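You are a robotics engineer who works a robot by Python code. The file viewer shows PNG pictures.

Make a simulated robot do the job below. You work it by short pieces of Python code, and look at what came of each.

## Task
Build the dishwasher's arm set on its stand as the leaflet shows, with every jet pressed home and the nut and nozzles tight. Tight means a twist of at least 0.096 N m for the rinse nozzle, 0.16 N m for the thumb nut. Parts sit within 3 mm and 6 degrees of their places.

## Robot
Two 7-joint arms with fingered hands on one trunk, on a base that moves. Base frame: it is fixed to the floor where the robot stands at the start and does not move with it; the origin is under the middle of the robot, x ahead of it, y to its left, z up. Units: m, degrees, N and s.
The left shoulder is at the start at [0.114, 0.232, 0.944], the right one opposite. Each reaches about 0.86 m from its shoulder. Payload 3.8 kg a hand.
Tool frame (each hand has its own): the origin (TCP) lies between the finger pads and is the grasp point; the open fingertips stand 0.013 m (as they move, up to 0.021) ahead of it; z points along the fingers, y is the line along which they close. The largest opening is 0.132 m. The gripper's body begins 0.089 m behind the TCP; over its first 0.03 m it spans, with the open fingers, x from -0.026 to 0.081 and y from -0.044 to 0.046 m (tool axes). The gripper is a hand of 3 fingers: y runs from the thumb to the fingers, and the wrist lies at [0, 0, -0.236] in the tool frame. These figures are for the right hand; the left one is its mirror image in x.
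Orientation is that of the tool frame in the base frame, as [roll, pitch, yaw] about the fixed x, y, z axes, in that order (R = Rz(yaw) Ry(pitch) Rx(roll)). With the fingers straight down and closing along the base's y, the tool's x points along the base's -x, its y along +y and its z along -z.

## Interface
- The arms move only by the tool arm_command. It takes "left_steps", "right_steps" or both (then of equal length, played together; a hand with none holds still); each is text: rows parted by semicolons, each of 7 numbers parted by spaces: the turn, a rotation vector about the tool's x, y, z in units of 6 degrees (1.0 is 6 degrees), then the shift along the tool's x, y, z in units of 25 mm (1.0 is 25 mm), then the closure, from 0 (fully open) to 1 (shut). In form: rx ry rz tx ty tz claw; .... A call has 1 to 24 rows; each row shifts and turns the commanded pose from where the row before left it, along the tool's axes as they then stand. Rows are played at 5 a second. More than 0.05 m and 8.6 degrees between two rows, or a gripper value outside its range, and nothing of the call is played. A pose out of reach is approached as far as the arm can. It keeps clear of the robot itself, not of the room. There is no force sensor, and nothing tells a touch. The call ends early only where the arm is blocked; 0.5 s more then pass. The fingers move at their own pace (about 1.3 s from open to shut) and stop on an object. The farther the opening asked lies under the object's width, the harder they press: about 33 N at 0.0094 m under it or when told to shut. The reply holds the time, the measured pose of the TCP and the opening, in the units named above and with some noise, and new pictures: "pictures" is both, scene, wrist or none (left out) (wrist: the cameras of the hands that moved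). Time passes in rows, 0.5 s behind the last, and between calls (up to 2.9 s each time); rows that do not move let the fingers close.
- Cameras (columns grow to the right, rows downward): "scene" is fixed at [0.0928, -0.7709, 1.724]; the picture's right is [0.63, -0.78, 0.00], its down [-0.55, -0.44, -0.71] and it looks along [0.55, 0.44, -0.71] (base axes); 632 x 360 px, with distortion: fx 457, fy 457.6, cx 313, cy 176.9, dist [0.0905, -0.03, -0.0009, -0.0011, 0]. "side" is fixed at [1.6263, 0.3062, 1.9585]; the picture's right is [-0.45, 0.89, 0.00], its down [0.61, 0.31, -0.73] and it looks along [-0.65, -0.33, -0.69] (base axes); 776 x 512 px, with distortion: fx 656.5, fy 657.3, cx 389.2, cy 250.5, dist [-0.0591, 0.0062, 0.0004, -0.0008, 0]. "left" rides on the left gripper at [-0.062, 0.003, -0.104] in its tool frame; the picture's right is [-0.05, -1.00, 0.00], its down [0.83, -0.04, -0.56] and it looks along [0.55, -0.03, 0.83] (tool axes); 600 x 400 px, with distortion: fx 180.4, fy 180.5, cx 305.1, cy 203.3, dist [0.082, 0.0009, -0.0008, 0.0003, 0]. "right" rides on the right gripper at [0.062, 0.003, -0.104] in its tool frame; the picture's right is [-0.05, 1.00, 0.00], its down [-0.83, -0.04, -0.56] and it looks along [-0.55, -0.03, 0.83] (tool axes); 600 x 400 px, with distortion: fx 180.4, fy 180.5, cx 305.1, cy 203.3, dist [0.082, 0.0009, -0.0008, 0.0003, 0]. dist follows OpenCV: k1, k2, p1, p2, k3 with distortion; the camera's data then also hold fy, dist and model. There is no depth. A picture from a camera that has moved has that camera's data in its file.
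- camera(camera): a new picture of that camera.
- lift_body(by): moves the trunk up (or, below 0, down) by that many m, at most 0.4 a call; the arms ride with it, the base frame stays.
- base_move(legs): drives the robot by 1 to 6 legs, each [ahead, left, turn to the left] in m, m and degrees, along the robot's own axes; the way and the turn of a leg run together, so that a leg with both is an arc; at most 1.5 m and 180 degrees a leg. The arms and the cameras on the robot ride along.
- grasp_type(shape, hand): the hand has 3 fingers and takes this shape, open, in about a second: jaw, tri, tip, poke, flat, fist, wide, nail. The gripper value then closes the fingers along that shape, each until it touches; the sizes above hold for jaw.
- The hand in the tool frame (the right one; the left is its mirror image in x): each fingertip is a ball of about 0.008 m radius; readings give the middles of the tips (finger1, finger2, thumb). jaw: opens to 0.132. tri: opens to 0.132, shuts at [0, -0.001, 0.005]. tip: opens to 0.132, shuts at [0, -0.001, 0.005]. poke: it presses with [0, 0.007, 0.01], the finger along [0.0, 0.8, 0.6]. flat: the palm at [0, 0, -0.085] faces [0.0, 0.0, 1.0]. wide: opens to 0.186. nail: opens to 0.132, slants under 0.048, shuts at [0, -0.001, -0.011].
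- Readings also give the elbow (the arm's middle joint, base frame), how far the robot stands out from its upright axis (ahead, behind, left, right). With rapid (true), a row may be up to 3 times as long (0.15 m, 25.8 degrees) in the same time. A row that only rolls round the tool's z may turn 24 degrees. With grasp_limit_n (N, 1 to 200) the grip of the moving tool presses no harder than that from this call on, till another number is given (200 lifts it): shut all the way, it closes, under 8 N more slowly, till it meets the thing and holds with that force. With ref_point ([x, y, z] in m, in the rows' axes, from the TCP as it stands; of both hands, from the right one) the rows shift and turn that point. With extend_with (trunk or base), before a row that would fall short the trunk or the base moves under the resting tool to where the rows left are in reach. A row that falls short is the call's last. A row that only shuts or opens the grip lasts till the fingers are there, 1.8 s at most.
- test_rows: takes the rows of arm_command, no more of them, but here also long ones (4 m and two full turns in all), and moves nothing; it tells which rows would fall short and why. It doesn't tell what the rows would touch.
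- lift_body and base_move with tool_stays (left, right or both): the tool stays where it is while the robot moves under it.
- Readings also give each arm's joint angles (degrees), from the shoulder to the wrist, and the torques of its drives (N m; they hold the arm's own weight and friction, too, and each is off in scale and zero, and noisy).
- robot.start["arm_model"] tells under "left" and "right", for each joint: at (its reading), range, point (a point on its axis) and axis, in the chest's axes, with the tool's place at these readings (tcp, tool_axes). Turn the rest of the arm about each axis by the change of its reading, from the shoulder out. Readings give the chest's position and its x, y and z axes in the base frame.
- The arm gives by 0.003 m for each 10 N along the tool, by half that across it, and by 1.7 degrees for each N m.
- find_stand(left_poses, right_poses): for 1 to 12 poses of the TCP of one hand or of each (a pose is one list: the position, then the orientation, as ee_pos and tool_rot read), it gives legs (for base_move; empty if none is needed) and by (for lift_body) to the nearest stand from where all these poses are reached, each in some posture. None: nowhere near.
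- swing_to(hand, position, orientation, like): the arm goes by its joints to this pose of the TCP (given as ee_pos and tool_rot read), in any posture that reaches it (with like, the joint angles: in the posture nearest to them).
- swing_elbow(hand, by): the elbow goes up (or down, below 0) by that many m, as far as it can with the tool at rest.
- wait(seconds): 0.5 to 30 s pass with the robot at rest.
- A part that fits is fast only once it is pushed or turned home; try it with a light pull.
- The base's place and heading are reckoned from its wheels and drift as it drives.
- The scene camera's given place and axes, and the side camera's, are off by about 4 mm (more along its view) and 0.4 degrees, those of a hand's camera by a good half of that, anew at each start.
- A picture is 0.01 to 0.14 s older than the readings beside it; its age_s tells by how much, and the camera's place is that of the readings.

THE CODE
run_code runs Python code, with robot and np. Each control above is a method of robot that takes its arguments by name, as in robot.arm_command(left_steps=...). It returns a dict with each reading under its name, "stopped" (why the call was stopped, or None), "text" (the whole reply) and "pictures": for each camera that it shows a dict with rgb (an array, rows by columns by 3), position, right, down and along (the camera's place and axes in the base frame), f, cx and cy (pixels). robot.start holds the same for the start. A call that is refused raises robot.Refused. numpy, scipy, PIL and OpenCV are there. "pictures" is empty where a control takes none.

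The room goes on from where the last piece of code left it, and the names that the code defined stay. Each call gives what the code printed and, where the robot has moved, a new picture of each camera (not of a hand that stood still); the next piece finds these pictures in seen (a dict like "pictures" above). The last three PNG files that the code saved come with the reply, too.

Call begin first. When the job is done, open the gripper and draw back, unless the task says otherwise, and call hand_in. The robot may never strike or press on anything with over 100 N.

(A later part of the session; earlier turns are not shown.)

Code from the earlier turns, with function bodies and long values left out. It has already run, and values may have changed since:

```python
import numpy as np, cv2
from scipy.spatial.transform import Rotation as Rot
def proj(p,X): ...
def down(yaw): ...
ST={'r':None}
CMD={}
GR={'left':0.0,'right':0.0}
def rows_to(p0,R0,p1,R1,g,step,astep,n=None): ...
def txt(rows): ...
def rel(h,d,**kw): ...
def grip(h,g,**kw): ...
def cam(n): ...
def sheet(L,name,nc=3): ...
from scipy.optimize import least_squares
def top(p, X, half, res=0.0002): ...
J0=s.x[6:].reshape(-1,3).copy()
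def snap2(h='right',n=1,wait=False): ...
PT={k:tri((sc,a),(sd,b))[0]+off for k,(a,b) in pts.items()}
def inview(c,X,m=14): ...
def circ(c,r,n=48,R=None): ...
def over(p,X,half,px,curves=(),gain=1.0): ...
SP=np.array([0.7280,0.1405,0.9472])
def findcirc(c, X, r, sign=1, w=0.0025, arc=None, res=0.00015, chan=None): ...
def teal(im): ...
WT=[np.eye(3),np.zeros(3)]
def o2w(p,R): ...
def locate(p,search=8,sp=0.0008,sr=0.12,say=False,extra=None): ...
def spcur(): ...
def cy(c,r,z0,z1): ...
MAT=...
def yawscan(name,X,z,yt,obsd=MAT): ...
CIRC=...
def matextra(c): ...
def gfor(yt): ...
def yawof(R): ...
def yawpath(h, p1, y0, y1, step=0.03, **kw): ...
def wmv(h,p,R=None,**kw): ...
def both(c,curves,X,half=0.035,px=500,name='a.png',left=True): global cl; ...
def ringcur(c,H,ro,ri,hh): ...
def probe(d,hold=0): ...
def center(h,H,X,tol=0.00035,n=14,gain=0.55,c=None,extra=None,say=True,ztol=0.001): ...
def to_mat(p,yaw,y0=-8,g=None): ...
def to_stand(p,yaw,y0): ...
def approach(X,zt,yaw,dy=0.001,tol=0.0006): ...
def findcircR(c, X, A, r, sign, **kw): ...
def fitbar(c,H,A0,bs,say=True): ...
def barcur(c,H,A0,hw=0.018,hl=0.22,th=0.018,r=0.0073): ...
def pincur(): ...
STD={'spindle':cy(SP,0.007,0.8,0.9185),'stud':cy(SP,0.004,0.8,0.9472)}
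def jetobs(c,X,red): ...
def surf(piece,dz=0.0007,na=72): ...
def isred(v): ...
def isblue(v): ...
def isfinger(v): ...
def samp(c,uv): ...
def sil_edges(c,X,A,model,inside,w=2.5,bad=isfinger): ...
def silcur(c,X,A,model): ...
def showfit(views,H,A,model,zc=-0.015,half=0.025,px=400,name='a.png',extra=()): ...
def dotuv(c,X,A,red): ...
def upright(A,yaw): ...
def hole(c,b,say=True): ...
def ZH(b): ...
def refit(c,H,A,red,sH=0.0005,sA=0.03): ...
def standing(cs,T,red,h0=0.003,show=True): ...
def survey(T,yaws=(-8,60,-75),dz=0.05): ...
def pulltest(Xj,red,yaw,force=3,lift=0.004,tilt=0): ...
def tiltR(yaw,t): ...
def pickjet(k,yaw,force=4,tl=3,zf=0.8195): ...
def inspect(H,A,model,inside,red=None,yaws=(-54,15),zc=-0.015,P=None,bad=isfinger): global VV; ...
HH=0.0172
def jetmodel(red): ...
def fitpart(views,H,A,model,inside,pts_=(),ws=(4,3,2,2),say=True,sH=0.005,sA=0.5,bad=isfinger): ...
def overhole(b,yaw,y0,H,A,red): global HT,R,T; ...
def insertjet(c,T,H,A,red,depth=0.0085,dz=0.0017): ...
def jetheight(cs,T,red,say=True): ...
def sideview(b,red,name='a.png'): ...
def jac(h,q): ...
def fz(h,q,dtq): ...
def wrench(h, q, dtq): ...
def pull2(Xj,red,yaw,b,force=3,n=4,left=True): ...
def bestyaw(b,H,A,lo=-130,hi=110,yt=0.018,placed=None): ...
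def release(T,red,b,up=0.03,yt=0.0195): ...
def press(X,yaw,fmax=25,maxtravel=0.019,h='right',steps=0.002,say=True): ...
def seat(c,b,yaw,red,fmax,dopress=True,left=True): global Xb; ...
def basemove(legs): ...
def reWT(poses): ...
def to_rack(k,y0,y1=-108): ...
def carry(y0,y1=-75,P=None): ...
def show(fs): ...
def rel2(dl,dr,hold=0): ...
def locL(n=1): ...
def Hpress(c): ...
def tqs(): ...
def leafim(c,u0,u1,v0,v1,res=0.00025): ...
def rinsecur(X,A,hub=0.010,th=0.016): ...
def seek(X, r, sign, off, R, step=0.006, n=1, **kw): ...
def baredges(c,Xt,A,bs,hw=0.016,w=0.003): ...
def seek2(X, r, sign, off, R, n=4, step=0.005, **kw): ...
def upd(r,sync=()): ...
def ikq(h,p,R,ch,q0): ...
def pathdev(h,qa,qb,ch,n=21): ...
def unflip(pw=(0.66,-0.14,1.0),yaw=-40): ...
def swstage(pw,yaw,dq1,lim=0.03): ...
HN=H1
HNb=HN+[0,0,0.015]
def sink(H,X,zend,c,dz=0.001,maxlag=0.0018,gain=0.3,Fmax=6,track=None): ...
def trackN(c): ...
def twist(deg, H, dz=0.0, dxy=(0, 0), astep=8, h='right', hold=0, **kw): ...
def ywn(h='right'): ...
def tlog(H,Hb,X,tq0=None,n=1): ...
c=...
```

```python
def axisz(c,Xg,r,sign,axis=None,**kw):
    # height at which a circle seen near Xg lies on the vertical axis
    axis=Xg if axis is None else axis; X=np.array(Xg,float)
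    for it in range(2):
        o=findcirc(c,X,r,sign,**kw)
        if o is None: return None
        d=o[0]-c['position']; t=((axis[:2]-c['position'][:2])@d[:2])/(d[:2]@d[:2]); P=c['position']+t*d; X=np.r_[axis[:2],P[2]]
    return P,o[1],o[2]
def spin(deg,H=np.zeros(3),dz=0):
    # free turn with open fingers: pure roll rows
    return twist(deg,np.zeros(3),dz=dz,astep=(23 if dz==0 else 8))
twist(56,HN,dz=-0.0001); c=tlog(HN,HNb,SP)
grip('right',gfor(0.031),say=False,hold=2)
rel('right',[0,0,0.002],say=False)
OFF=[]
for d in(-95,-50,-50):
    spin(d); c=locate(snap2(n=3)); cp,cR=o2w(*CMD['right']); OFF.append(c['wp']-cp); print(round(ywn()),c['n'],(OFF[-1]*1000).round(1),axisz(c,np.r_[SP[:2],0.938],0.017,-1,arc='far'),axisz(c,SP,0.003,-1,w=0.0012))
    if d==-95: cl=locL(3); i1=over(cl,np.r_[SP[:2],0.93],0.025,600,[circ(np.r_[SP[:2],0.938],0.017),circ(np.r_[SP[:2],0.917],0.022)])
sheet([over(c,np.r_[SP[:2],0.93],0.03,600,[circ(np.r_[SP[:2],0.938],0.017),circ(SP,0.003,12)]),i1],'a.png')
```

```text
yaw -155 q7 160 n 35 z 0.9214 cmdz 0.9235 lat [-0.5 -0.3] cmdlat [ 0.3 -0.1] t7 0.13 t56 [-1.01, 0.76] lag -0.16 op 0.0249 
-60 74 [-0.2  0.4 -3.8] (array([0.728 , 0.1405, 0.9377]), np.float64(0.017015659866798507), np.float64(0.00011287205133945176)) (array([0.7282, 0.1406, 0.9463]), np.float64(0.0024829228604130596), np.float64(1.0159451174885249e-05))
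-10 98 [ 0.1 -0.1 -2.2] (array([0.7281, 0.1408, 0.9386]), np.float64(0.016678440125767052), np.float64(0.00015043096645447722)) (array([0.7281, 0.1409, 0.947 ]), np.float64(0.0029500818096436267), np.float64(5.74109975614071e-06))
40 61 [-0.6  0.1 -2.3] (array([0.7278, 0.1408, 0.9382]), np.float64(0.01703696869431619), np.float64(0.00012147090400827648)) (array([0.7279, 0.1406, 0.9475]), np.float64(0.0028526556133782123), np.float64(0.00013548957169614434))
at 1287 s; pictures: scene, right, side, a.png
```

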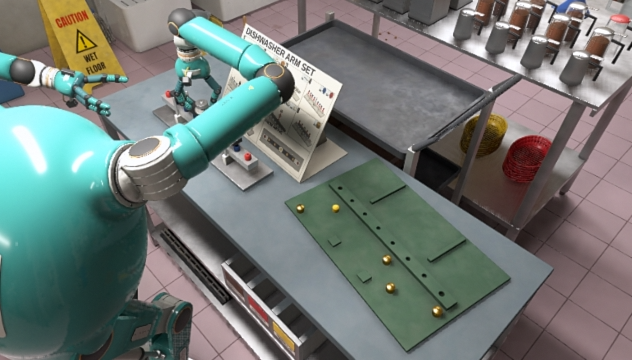

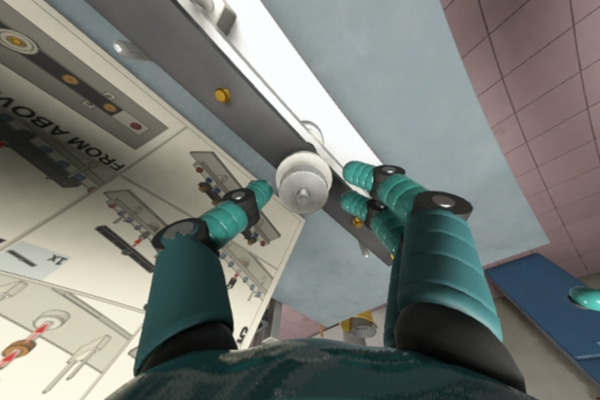

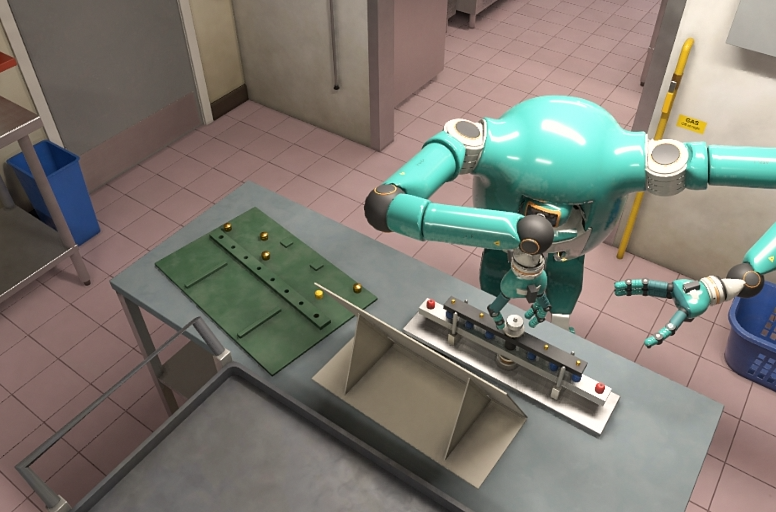

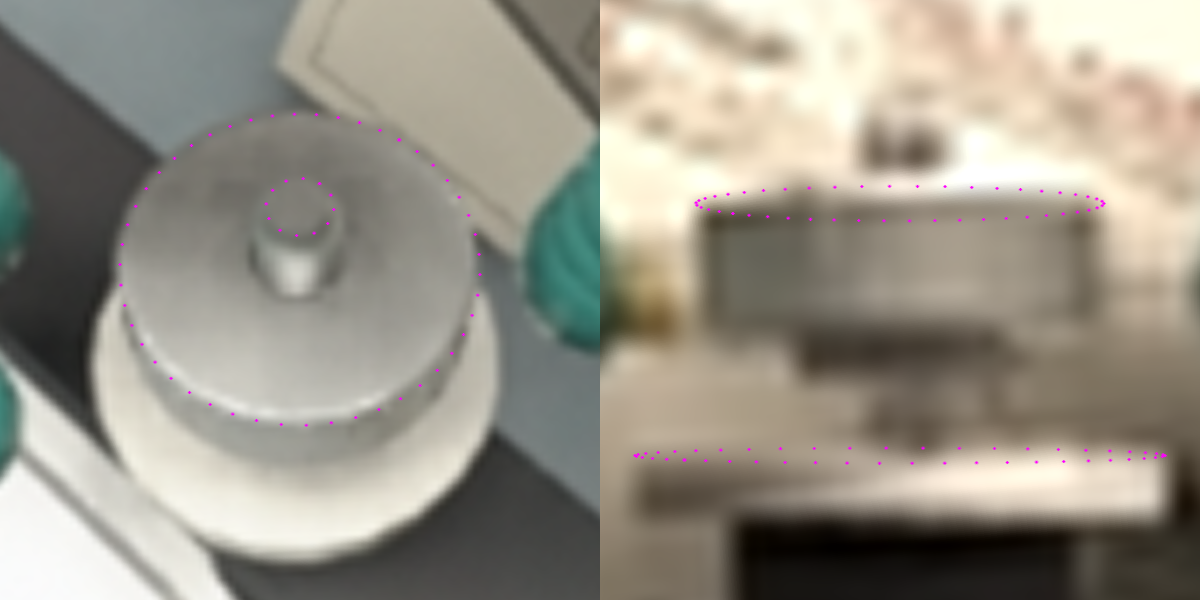

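```python
OFFv=np.array([-0.0002,0.0001,-0.0023])
def setyawto(y):
    d=ywn()-y; q7=ST['r']['right_joint angles'][6]
    while q7+d>170: d-=360
    while q7+d<-170: d+=360
    return spin(d)
def place(axis,ztcp,Hc):
    R_=o2w(*CMD['right'])[1]; p=np.r_[axis[:2],ztcp]-R_@np.array([Hc[0],Hc[1],0])-OFFv
    wmv('right',p,R_,step=0.004,say=False)
def stroke(axis,ztop,Hc,force,yt,pitch=0.00125,chunk=64,q0=-158,q1=162,dzt=0.0005,tstop=0.10,say=True):
    q7=ST['r']['right_joint angles'][6]; spin(q0-q7); place(axis,ztop+dzt,Hc)
    grip('right',1.0,grasp_limit_n=force,hold=4,say=False); log=[]; done=0; tot=q1-q0; tight=False
    while done<tot-1:
        d=min(chunk,tot-done); r=twist(d,Hc,dz=-pitch*d/360); done+=d; t=r['right_joint torques'][6]; log.append(t)
        if t-0.14>tstop: tight=True; break
    if say: print('t7',log,'op',r['right_opening'],'tips',np.array(r['right_fingertips'])[:,1:].ravel())
    return done,tight
def nutz():
    zs=[]
    q7=ST['r']['right_joint angles'][6]
    for q in(65,-35):
        spin(q-ST['r']['right_joint angles'][6]); c=locate(snap2(n=3)); o=axisz(c,np.r_[SP[:2],ZN],0.017,-1,arc='far'); zs.append(o[0][2]); cp=o2w(*CMD['right'])[0]
        if q==65: global IL; cl=locL(3); IL=over(cl,np.r_[SP[:2],0.93],0.025,400,[circ(np.r_[SP[:2],o[0][2]],0.017),circ(np.r_[SP[:2],0.917],0.022)])
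    print('nut top',np.round(zs,4),'off',((c['wp']-cp)*1000).round(1)); return np.mean(zs)
ZN=0.9382; Hc=np.array([0,0.0018,0]); ims=[]
for i in range(2):
    done,tight=stroke(SP,ZN,Hc,8,0.031)
    if tight: break
    grip('right',gfor(0.031),say=False,hold=1); ZN=nutz(); ims.append(IL)
sheet(ims,'a.png',4)
```

```text
t7 [0.13, 0.05, 0.13, 0.05, 0.15] op 0.0218 tips [ 0.0211  0.0054  0.0205  0.0052 -0.0212  0.0049]
nut top [0.9364 0.937 ] off [-0.7  0.3  0.6]
t7 [0.15, 0.13, 0.14, 0.07, 0.06] op 0.0249 tips [ 0.0222  0.0061  0.02    0.0057 -0.0209  0.0038]
nut top [0.9355 0.9359] off [-1.  -1.   1.3]
at 1326 s; pictures: scene, side, a.png
```

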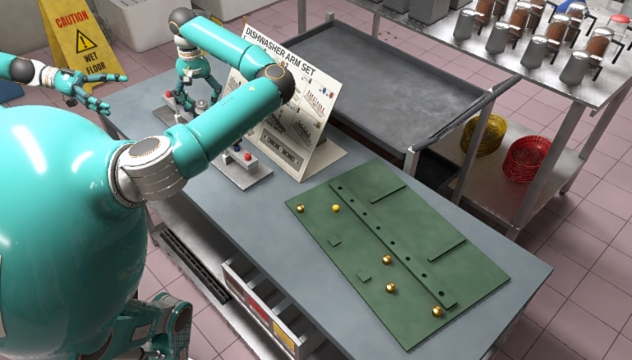

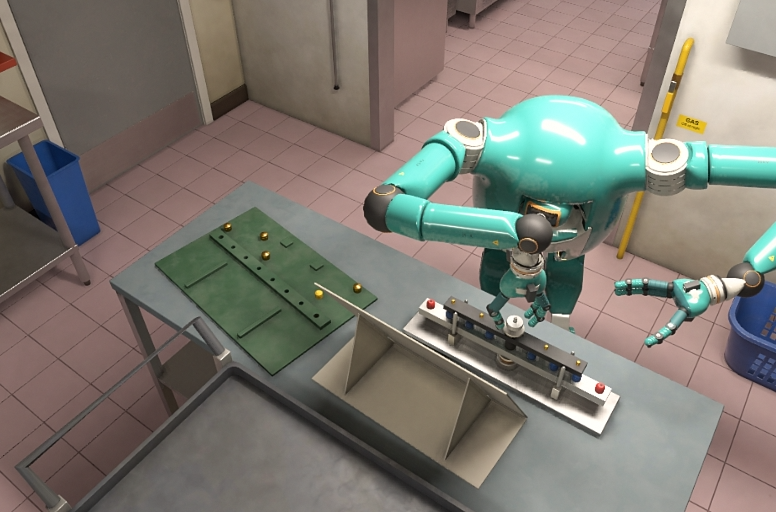

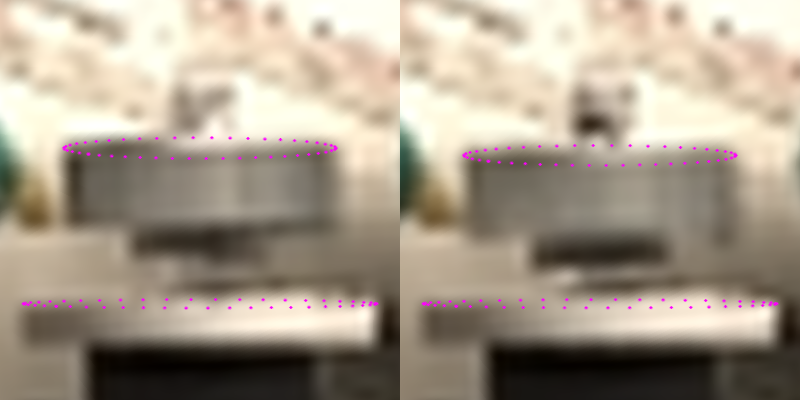

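```python
def nutz():
    global IL,OFFv
    zs=[]; of=[]
    for q in(65,-35):
        spin(q-ST['r']['right_joint angles'][6]); c=locate(snap2(n=3)); o=axisz(c,np.r_[SP[:2],ZN],0.017,-1,arc='far'); zs.append(o[0][2]); of.append(c['wp']-o2w(*CMD['right'])[0])
        if q==65: cl=locL(3); IL=over(cl,np.r_[SP[:2],0.93],0.025,400,[circ(np.r_[SP[:2],o[0][2]],0.017),circ(np.r_[SP[:2],0.917],0.022)])
    print('nut top',np.round(zs,4),'off',(np.array(of)*1000).round(1).tolist()); OFFv=np.mean(of,0)*[0.6,0.6,1]; return np.mean(zs)
OFFv=np.array([-0.0004,-0.0002,0.0005]); ims=[]
for i in range(3):
    done,tight=stroke(SP,ZN-0.0002,Hc,8,0.031,chunk=40 if i<2 else 24)
    if tight: print('rise after',done); break
    grip('right',gfor(0.031),say=False,hold=1); ZN=nutz(); ims.append(IL)
if ims: sheet(ims,'a.png',4)
```

```text
t7 [0.15, 0.14, 0.15, 0.13, 0.16, 0.12, 0.06, 0.13] op 0.0233 tips [ 0.0225  0.0053  0.0198  0.0053 -0.0207  0.0038]
nut top [0.934  0.9348] off [[-1.2, 0.1, 2.5], [-0.8, -1.0, 2.5]]
t7 [0.12, 0.15, 0.15, 0.15, 0.05, 0.13, 0.25] op 0.0234 tips [ 0.0222  0.0058  0.0196  0.0047 -0.021   0.0037]
rise after 280
at 1361 s; pictures: scene, right, side, a.png
```

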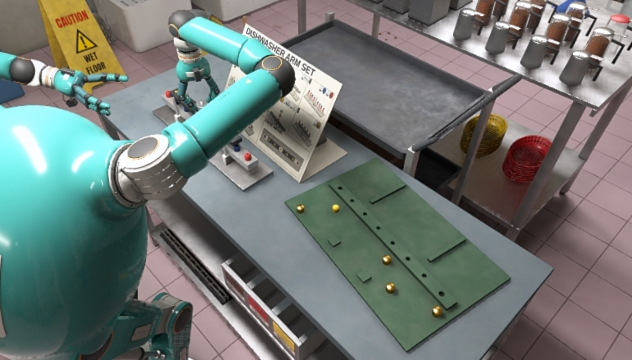

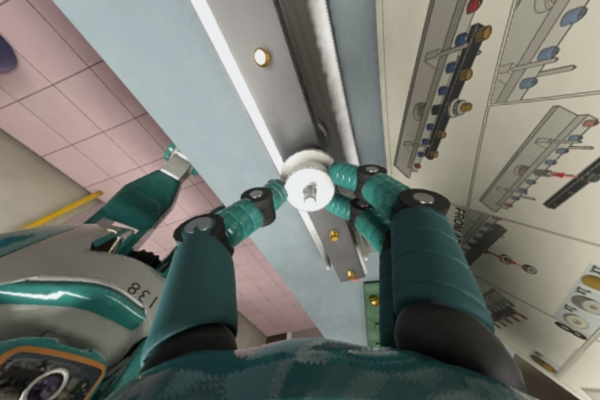

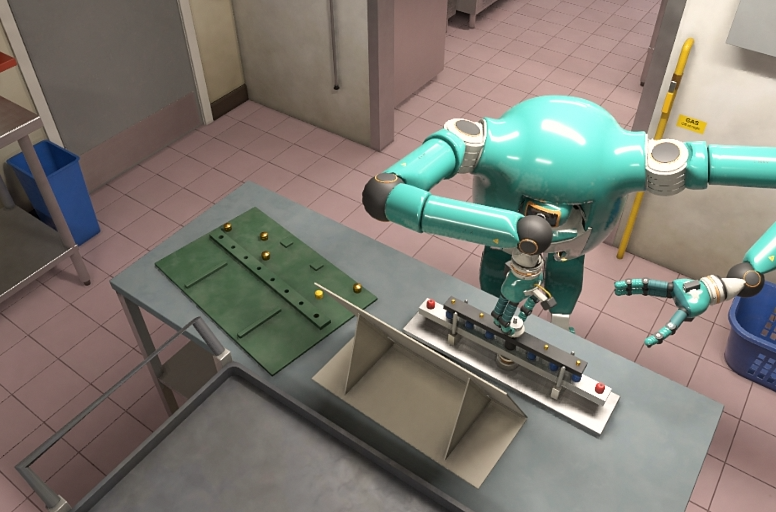

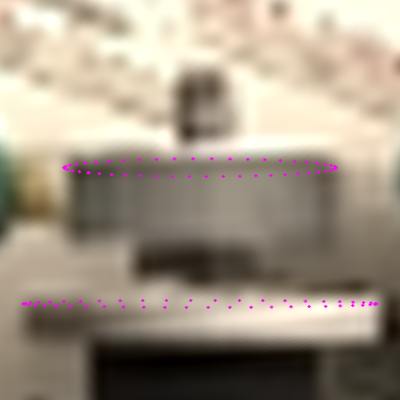

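```python
print(txt([[0.00123456,0,0,0.00123456,0,0,1]]))
def txt(rows): return '; '.join(' '.join('%.5f'%x for x in r) for r in rows)
def t7avg(n=3):
    v=[]
    for i in range(n): cam('right'); upd(robot.wait(seconds=0.5)); v.append(ST['r']['right_joint torques'][6])
    return v
c=tlog(HN,HNb,SP); i0=over(c,np.r_[SP[:2],0.93],0.025,500); ims=[i0]
for i in range(12):
    r=twist(3,Hc); t=r['right_joint torques'][6]; print(r['right_joint angles'][6],t,np.array(r['right_fingertips']).ravel())
    if t>0.40: break
c=tlog(HN,HNb,SP); ims.append(over(c,np.r_[SP[:2],0.93],0.025,500)); sheet(ims,'a.png')
```

```text
0.00123 0.00000 0.00000 0.00123 0.00000 0.00000 1.00000
yaw -117 q7 122 n 63 z 0.9186 cmdz 0.9159 lat [-0.1 -0.4] cmdlat [1.3 0.9] t7 0.25 t56 [-0.48, 0.48] lag 0.23 op 0.0234 
124.7 0.24 [ 0.0128  0.0208  0.0054 -0.0119  0.0196  0.0047  0.0004 -0.021   0.0037]
127.4 0.27 [ 0.0128  0.0208  0.0054 -0.0124  0.0193  0.0061  0.0004 -0.021   0.0037]
130.3 0.32 [ 0.0128  0.0208  0.0054 -0.0124  0.0193  0.0061  0.0004 -0.021   0.0037]
133.2 0.3 [ 0.0128  0.0208  0.0054 -0.0119  0.0207  0.0051  0.0004 -0.021   0.0037]
136.8 0.25 [ 0.0128  0.0208  0.0054 -0.0119  0.0207  0.0051  0.0004 -0.021   0.0037]
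139.3 0.36 [ 0.0128  0.0208  0.0054 -0.0119  0.0207  0.0051  0.0004 -0.021   0.0037]
142.2 0.34 [ 0.0128  0.0208  0.0054 -0.0119  0.0207  0.0051  0.0004 -0.021   0.0037]
145.1 0.26 [ 0.0128  0.0208  0.0054 -0.0117  0.0213  0.0046  0.0006 -0.021   0.0046]
148.4 0.25 [ 0.0124  0.0202  0.0054 -0.0117  0.0213  0.0046  0.0006 -0.021   0.0046]
151.2 0.25 [ 0.0124  0.0202  0.0054 -0.0117  0.0213  0.0046  0.0006 -0.021   0.0046]
154.0 0.26 [ 0.0124  0.0191  0.0049 -0.0117  0.0213  0.0046 -0.0005 -0.0209  0.004 ]
157.1 0.3 [ 0.0124  0.0191  0.0049 -0.0117  0.0213  0.0046 -0.0005 -0.0209  0.004 ]
yaw -153 q7 157 n 40 z 0.9191 cmdz 0.9159 lat [2.2 0.4] cmdlat [1.6 0.4] t7 0.30 t56 [0.65, -0.01] lag 0.21 op 0.0237
at 1367 s; pictures: scene, right, side, a.png
```

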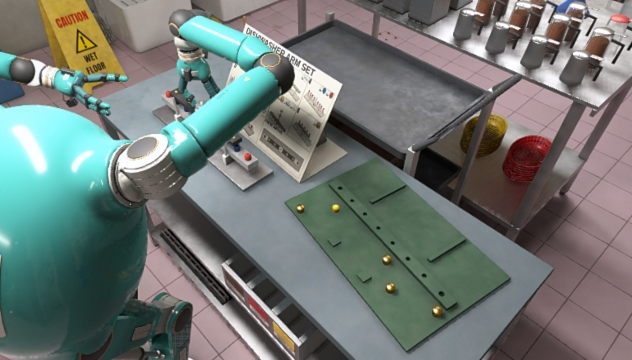

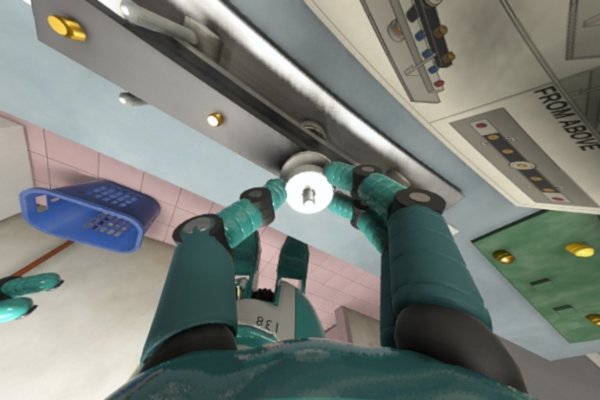

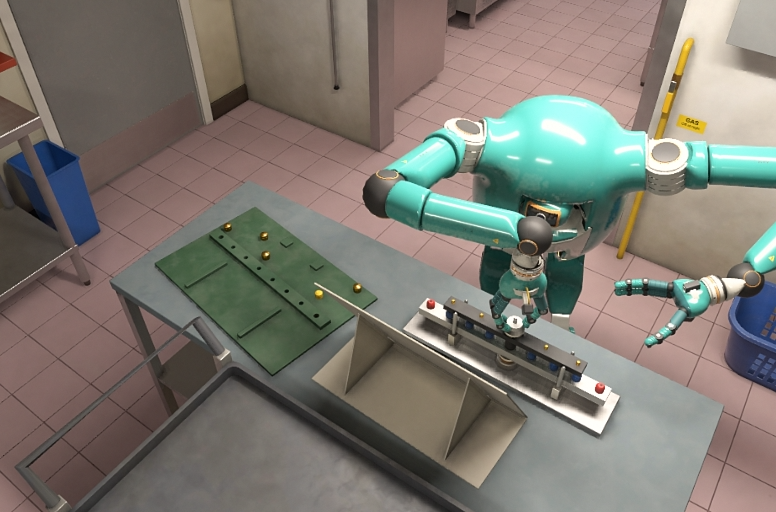

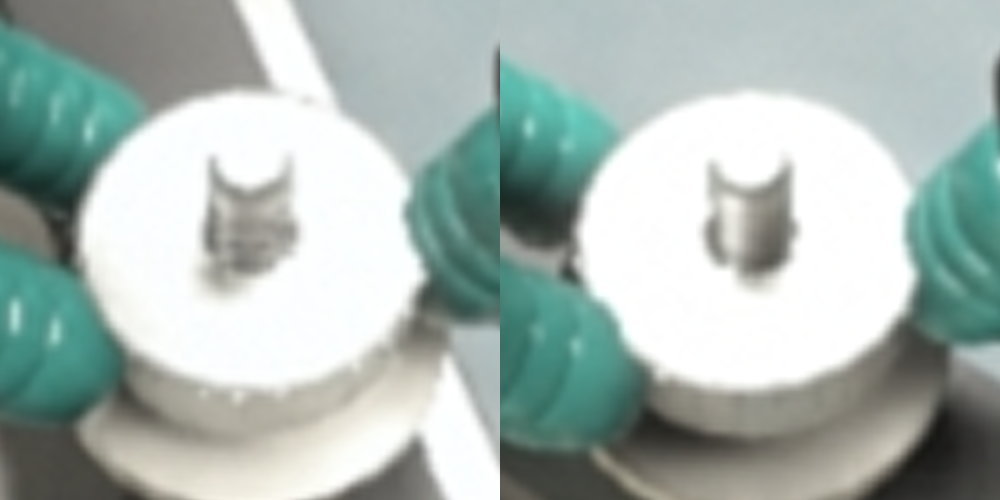

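```python
grip('right',gfor(0.031),say=False,hold=1); ZN=0.933; ZN=nutz(); i0=IL
c=center('right',Hc,np.r_[SP[:2],ZN+0.0005],tol=0.0004,n=5,ztol=0.0007)
base=[]
for d in(3,3,-3,-3): base.append(twist(d,Hc)['right_joint torques'][6])
print('free',base)
grip('right',1.0,grasp_limit_n=14,hold=5,say=False); c=tlog(Hc,Hc,SP); ims=[i0,over(c,np.r_[SP[:2],0.93],0.025,400)]
for i in range(14):
    r=twist(2.5,Hc); t=r['right_joint torques'][6]; print(r['right_joint angles'][6],t,np.array(r['right_fingertips']).ravel())
    if t>0.42: break
print(t7avg(2))
c=tlog(Hc,Hc,SP); ims.append(over(c,np.r_[SP[:2],0.93],0.025,400)); sheet(ims,'a.png',3)
```

```text
nut top [0.9331 0.9337] off [[-1.1, -1.0, 3.8], [-1.6, -0.8, 3.4]]
center [3.89, 0.56, 0.44, 0.76, 0.73, 0.62] err [-0.59 -0.19  0.17] n 62 res 0.08
free [0.07, 0.12, 0.09, 0.03]
yaw 40 q7 -35 n 62 z 0.9334 cmdz 0.9310 lat [ 0.9 -0.5] cmdlat [1.7 1.1] t7 0.13 t56 [0.27, 0.4] lag 0.21 op 0.0249 
-32.8 0.19 [ 0.012   0.0209  0.0047 -0.012   0.0207  0.0054  0.0002 -0.02    0.0037]
-30.4 0.26 [ 0.012   0.0209  0.0047 -0.012   0.0207  0.0054  0.0002 -0.02    0.0037]
-27.8 0.27 [ 0.0119  0.0204  0.004  -0.012   0.0207  0.0054  0.0002 -0.02    0.0037]
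-25.4 0.32 [ 0.0119  0.0204  0.004  -0.0128  0.022   0.0053  0.0002 -0.02    0.0037]
-22.8 0.35 [ 0.0122  0.0191  0.0052 -0.0128  0.022   0.0053  0.0002 -0.02    0.0037]
-20.4 0.38 [ 0.0121  0.0191  0.0036 -0.0128  0.022   0.0053  0.0002 -0.02    0.0037]
-17.7 0.41 [ 0.0121  0.0191  0.0036 -0.0128  0.022   0.0053  0.0002 -0.02    0.0037]
-15.3 0.4 [ 0.0121  0.0191  0.0036 -0.0128  0.022   0.0053  0.0002 -0.02    0.0037]
-13.0 0.41 [ 0.0121  0.0191  0.0036 -0.012   0.0214  0.005   0.0002 -0.02    0.0037]
-10.0 0.45 [ 0.0121  0.0191  0.0036 -0.012   0.0214  0.005   0.0002 -0.02    0.0037]
[0.41, 0.39]
yaw 15 q7 -10 n 88 z 0.9336 cmdz 0.9310 lat [-1.1  0.1] cmdlat [1.7 1.1] t7 0.39 t56 [-0.82, 0.91] lag 0.67 op 0.0245
at 1385 s; pictures: scene, right, side, a.png
```

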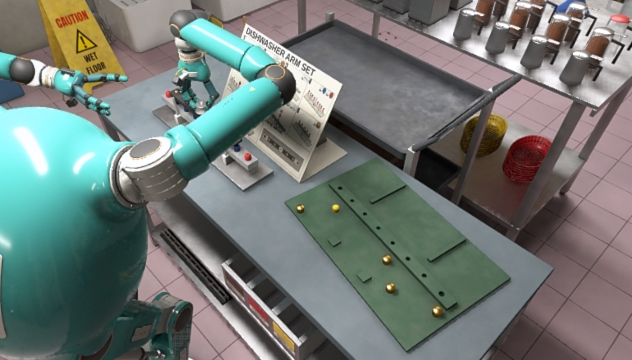

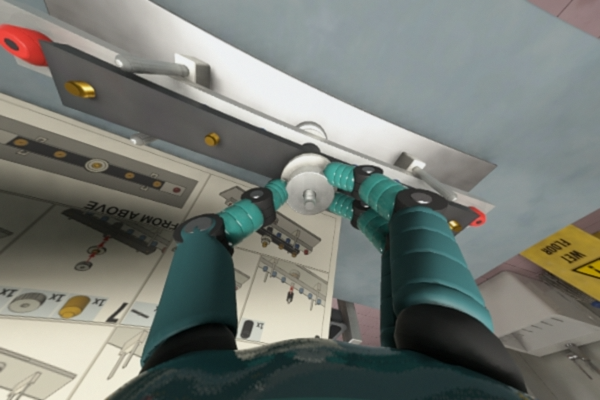

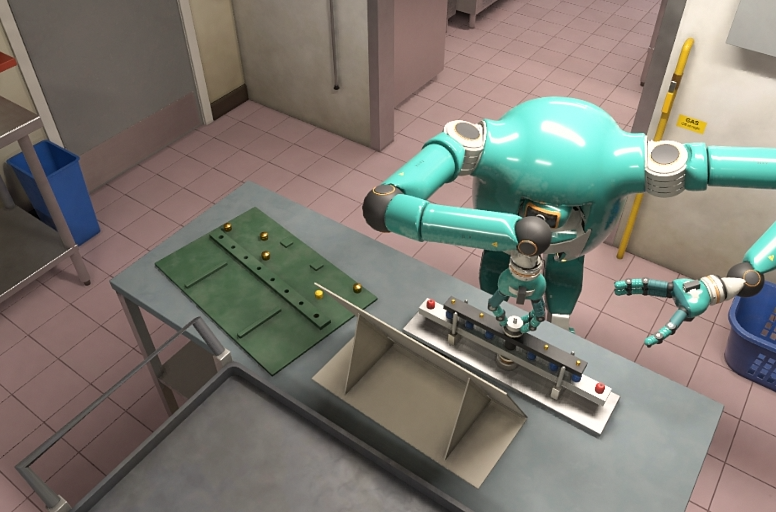

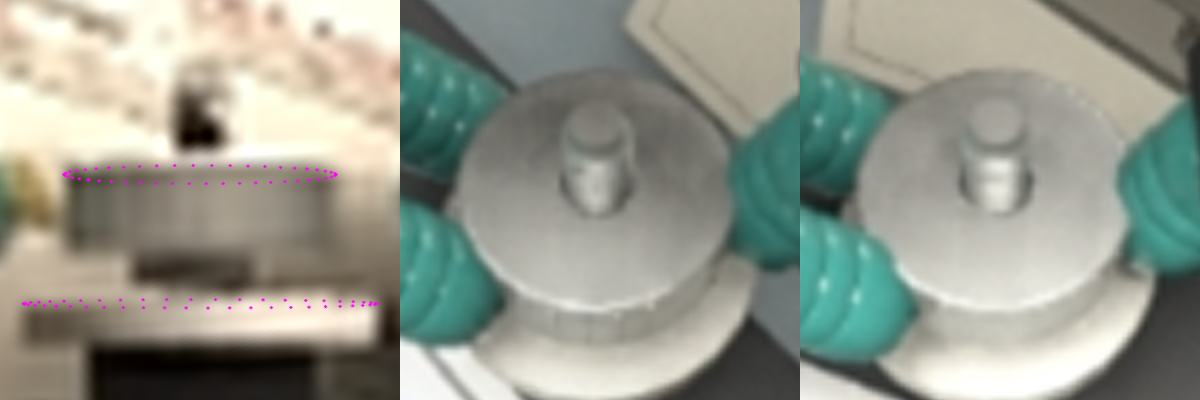

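```python
print(ST['r']['time_s'],ST['r']['right_opening'],ST['r']['right_joint angles'])
grip('right',gfor(0.031),say=False,hold=2)
ZN=nutz(); i0=IL
c=locate(snap2(n=2),say=True); rel('right',[0,0,0.05],step=0.01,say=False)
cl=locL(4); Xw=np.r_[SP[:2],0.917]
sheet([over(cl,np.r_[SP[:2],0.925],0.03,700,[circ(np.r_[SP[:2],ZN],0.017),circ(Xw,0.022)]),over(cl,np.r_[SP[:2],0.88],0.08,700)],'a.png')
print(PT['yellow'],MAT['yellow'],{k:MAT[k] for k in MAT})
```

```text
1385.3 0.0245 [114.2, 53.9, -65.3, 105.2, 98.9, -98.4, -10.2]
nut top [0.9328 0.9333] off [[-1.1, -1.1, 2.2], [-1.3, -1.5, 2.6]]
loc right n 60 res 0.08 dev mm [-0.4 -0.8  0.9] deg [-0.05  0.01  0.06] tcp [0.7288 0.1384 0.9336]
[ 0.7466 -0.3293  0.8126] ('c', array([ 0.7466, -0.3293]), 0.009, 0.79, 0.816) {'rack': ('b', array([ 0.751 , -0.4798]), array([ 0.9523, -0.305 ]), 0.018, 0.22, 0.79, 0.808), 'yellow': ('c', array([ 0.7466, -0.3293]), 0.009, 0.79, 0.816), 'n1': ('c', array([ 0.6869, -0.2578]), 0.01, 0.79, 0.817), 'n2': ('c', array([ 0.6935, -0.52  ]), 0.01, 0.79, 0.817), 'n3': ('c', array([ 0.6347, -0.5667]), 0.01, 0.79, 0.817), 'n4': ('c', array([ 0.6494, -0.6744]), 0.01, 0.79, 0.817)}
at 1392 s; pictures: scene, right, side, a.png
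```

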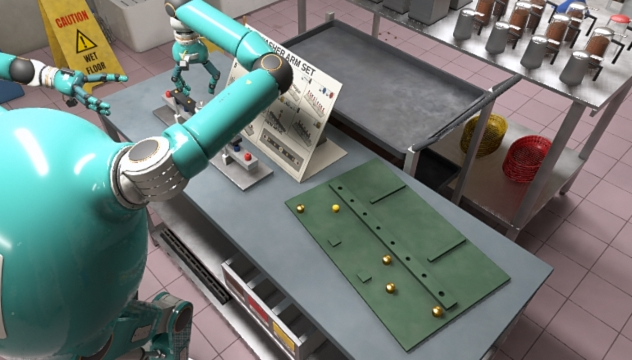

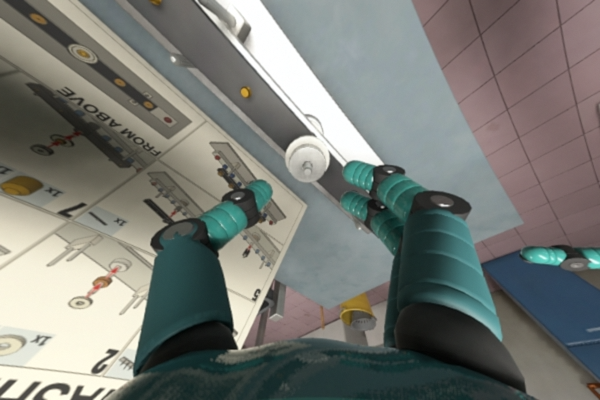

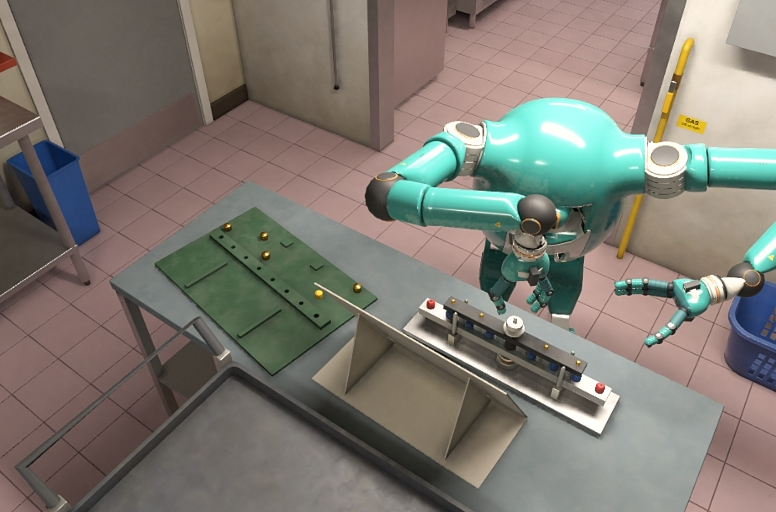

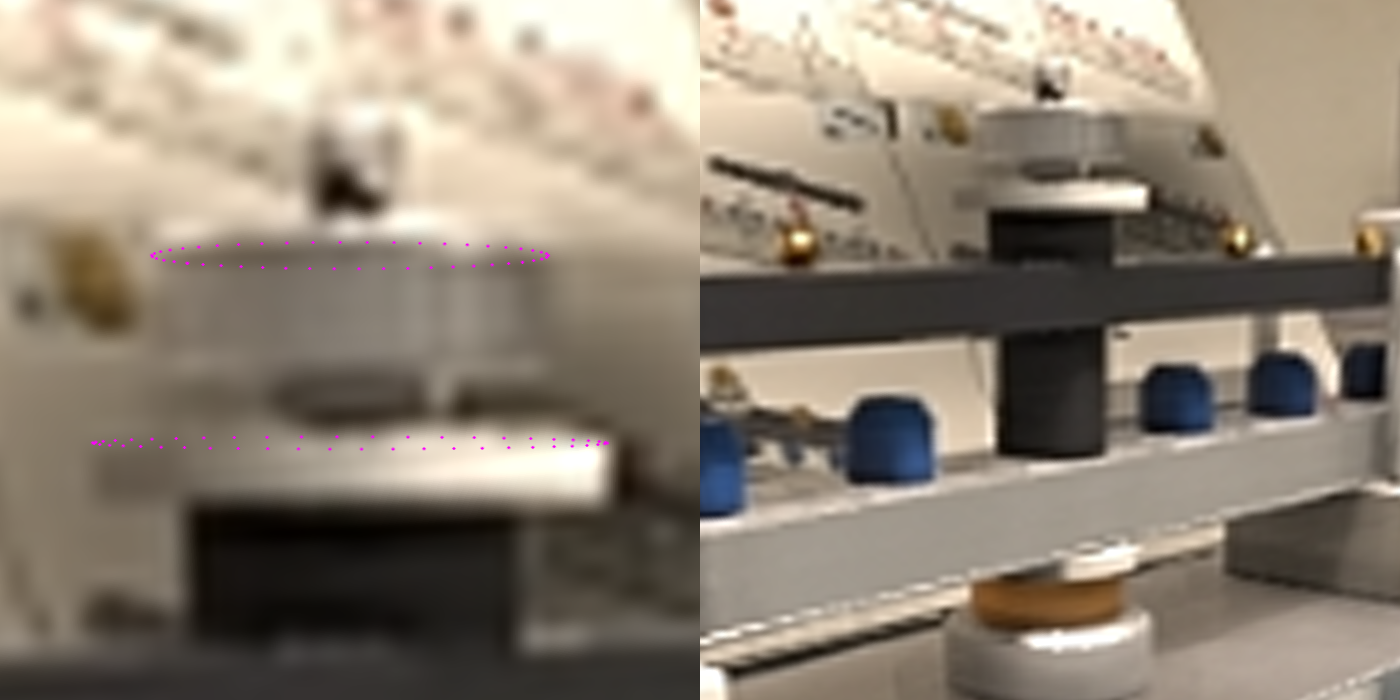

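```python
def resync(h='right',n=2):
    c=locate(snap2(h,n)); d=c['wp']-o2w(*CMD[h])[0]
    if c['n']>15: CMD[h]=(CMD[h][0]+WT[0].T@d,CMD[h][1]); print('resync',(d*1000).round(1))
resync()
STD['nut']=cy(SP,0.017,0.917,0.933)
XY=np.array([0.7466,-0.3293,0.8165]); XN1=np.array([0.6869,-0.2578,0.8175])
yawscan('yellow',XY,0.8145,0.02)
yawpath('right',[0.70,0.0,0.99],ywn(),10,say=False); wmv('right',[0.71,-0.25,0.94],down(10),say=False)
VY=[]
for y,p in((10,XY+[0,0,0.05]),(70,XY+[0,0,0.05]),(70,XN1+[0,0,0.05]),(10,XN1+[0,0,0.05]),(-30,XN1+[0,0.0,0.06]),(40,XY+[0,0,0.04])):
    wmv('right',p,down(y),g=gfor(0.03),say=False); c=locate(snap2(n=3),say=True); VY.append(c)
def isyellow(v): return v[0]>1.6*v[2]+10 and v[0]>1.03*v[1]
MY=[surf([(0,0.006),(-0.004,0.009),(-0.018,0.009)])]
MZ=[surf([(0,0.002),(-0.005,0.010),(-0.019,0.010)])]
VW=[(c,np.zeros(3),np.eye(3)) for c in VY]
HY,AY=fitpart(VW,XY,np.eye(3),MY,isyellow,sA=0.002); HZ,AZ=fitpart(VW,XN1,np.eye(3),MZ,isyellow,sA=0.002)
sheet(showfit(VW,HY,AY,MY,zc=-0.008,half=0.02,px=300,name=None)+showfit(VW,HZ,AZ,MZ,zc=-0.008,half=0.02,px=300,name=None),'a.png',6)
```

```text
resync [-2.4 -0.2  3.2]
yellow -170:3 -160:1 -150:0 -140:-0 -130:-0 -120:0 -110:1 -100:0 -90:-0 -80:-0 -70:-0 -60:1 -50:2 -40:5 -30:8 -20:11 -10:15 0:17 10:13 20:10 30:8 40:5 50:4 60:3 70:2 80:3 90:3 100:5 110:7 120:9 130:12 140:15 150:17 160:13 170:9
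loc right n 17 res 0.05 dev mm [ 0.2 -2.  -0. ] deg [ 0.03 -0.06  0.02] tcp [ 0.7495 -0.3306  0.8636]
loc right n 0 res 0.00 dev mm [0. 0. 0.] deg [0. 0. 0.] tcp [ 0.7472 -0.3292  0.8673]
loc right n 24 res 0.08 dev mm [ 0.6 -1.8 -0.7] deg [ 0.   -0.02 -0.01] tcp [ 0.6883 -0.26    0.866 ]
loc right n 21 res 0.15 dev mm [ 1.1 -1.2 -0.4] deg [-0.08  0.01 -0.01] tcp [ 0.6885 -0.2591  0.8671]
loc right n 9 res 0.07 dev mm [ 0.3 -1.2 -0.5] deg [-0.04  0.01 -0.05] tcp [ 0.6878 -0.2589  0.8764]
loc right n 0 res 0.00 dev mm [0. 0. 0.] deg [0. 0. 0.] tcp [ 0.7477 -0.3291  0.8555]
fit H [ 744.05 -329.92  817.01] axis [-0.091  0.001  0.996] lean 5.2 n [76, 57, 39, 0, 0, 72] med 0.23 dil [-0.24  0.26 -0.04 -0.    0.   -0.2 ] left du [0. 0.]
fit H [ 686.45 -257.31  815.76] axis [ 0. -0.  1.] lean 0.0 n [78, 0, 56, 60, 71, 60] med 0.26 dil [ 0.28  0.   -0.25 -0.15 -0.01  1.36] left du [0. 0.]
at 1406 s; pictures: scene, right, side, a.png
```

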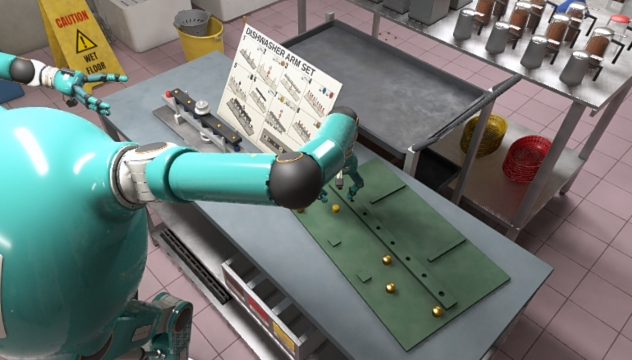

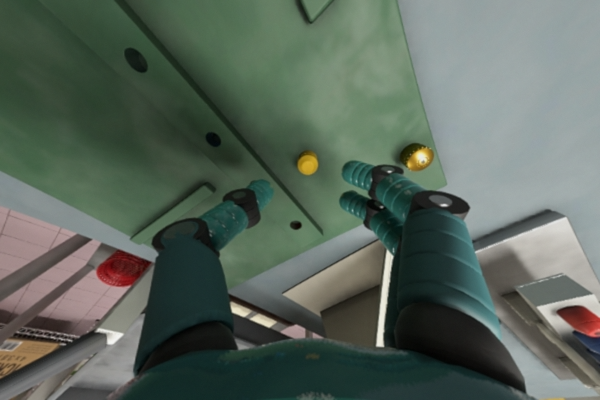

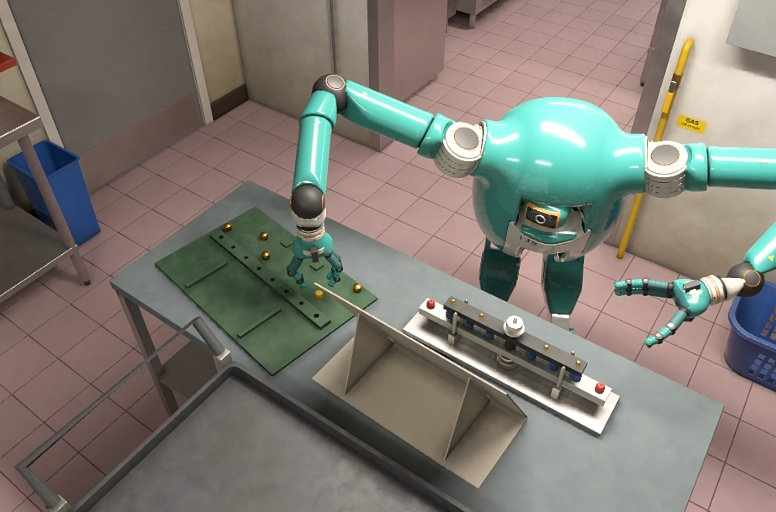

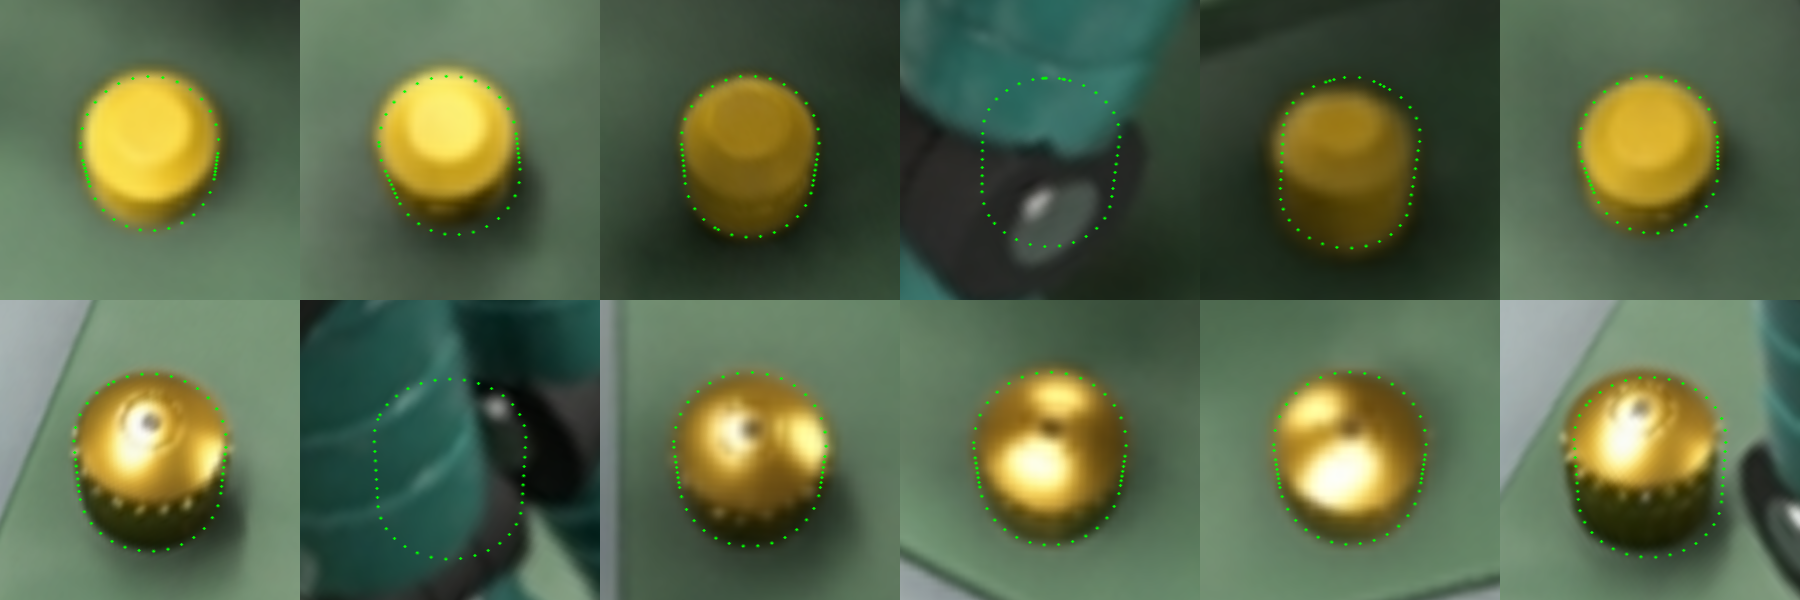

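```python
for k in range(8): CIRC['h%d'%k]=(np.r_[J0[k][:2],J0[k][2]-HH],0.006 if k in(0,7) else 0.005,1,{})
for i,c in enumerate(VY):
    s=''
    for k in range(8):
        X,r_,sg,kw=CIRC['h%d'%k]
        if np.linalg.norm(c['position']-X)<0.3 and inview(c,X,22) and teal(top(c,X,r_+0.002,0.0005)).mean()<0.02:
            o=findcirc(c,X,r_,sg,w=0.003); s+=' h%d:%s r%.2f e%.2f'%(k,((o[0]-X)[:2]*1000).round(1),o[1]*1000,o[2]*1000) if o else ' h%d none'%k
    print(i,c['n'],s)
VY=[locate(c,extra=matextra,say=True) for c in VY]
def fitup(views,X,model,inside,ws=(4,3,2,2),bad=isfinger,fixz=False):
    X=np.array(X,float)
    for w in ws:
        E=[sil_edges(c,X,np.eye(3),model,inside,w,bad) for c in views]
        E=[(np.array([e[0] for e in L]).reshape(-1,3),np.array([e[1] for e in L]).reshape(-1,2),np.array([e[2] for e in L]).reshape(-1,2)) for L in E]
        def f(x):
            return np.concatenate([(((proj(c,X+x[:3]+M)-U)*N).sum(1)+x[3]*1000)/0.25 for c,(M,U,N) in zip(views,E) if len(M)]+[[x[2]/(1e-6 if fixz else 0.003),x[3]/0.0003],x[:2]/0.01])
        s_=least_squares(f,np.zeros(4),x_scale=1e-3,loss='soft_l1'); X=X+s_.x[:3]
    return X,sum(len(e[0]) for e in E),np.median(np.abs(s_.fun))*0.25,s_.x[3]*1000
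MY=[surf([(0,0.005),(-0.004,0.009),(-0.018,0.009)])]
oY=fitup([VY[i] for i in(0,1,2,5)],XY,MY,isyellow); oZ=fitup([VY[i] for i in(0,2,3,4,5)],XN1,MZ,isyellow); print(oY,oZ)
VW=[(c,np.zeros(3),np.eye(3)) for c in VY]
sheet(showfit(VW,oY[0],np.eye(3),MY,zc=-0.008,half=0.02,px=300,name=None)+showfit(VW,oZ[0],np.eye(3),MZ,zc=-0.008,half=0.02,px=300,name=None),'a.png',6)
```

```text
0 17  h0:[-1.5 -1.1] r6.32 e0.12 h3:[-0.9  0.2] r5.50 e0.01 h4:[-0.8  0.5] r5.45 e0.01
1 0 
2 24  h0:[-1.9 -0.9] r6.39 e0.01
3 21  h0:[-2.2 -0.5] r6.24 e0.14 h2:[-2.  -0.1] r5.38 e0.13 h3:[-1.8  0.2] r5.46 e0.02
4 9  h0:[-2.4  0.4] r6.16 e0.17 h1:[-2.3  0.5] r5.34 e0.16 h2:[-2.5  0.8] r5.21 e0.22
5 0  h0:[-2.2 -0.8] r6.31 e0.13 h3:[-1.8  0.2] r5.58 e0.01
loc right n 20 res 0.07 dev mm [ 0.6 -1.9  0.2] deg [-0.03  0.01  0.11] tcp [ 0.7499 -0.3306  0.8639]
loc right n 0 res 0.00 dev mm [0. 0. 0.] deg [0. 0. 0.] tcp [ 0.7472 -0.3292  0.8673]
loc right n 25 res 0.08 dev mm [ 0.6 -1.7 -0.7] deg [ 0.   -0.02 -0.  ] tcp [ 0.6883 -0.26    0.866 ]
loc right n 24 res 0.15 dev mm [ 1.3 -1.2 -0.5] deg [-0.07 -0.    0.01] tcp [ 0.6887 -0.259   0.867 ]
loc right n 11 res 0.08 dev mm [ 0.3 -1.2 -0.5] deg [-0.04  0.01 -0.03] tcp [ 0.6878 -0.2589  0.8763]
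loc right n 2 res 0.03 dev mm [1.4 0.3 0.9] deg [ 0.01 -0.04  0.02] tcp [ 0.7491 -0.3288  0.8564]
(array([ 0.7449, -0.33  ,  0.8197]), 255, np.float64(0.36390650562777876), np.float64(-0.5500561767163038)) (array([ 0.6867, -0.2575,  0.8175]), 340, np.float64(0.5935634107067433), np.float64(-0.5794613319530539))
at 1406 s; pictures: a.png
```

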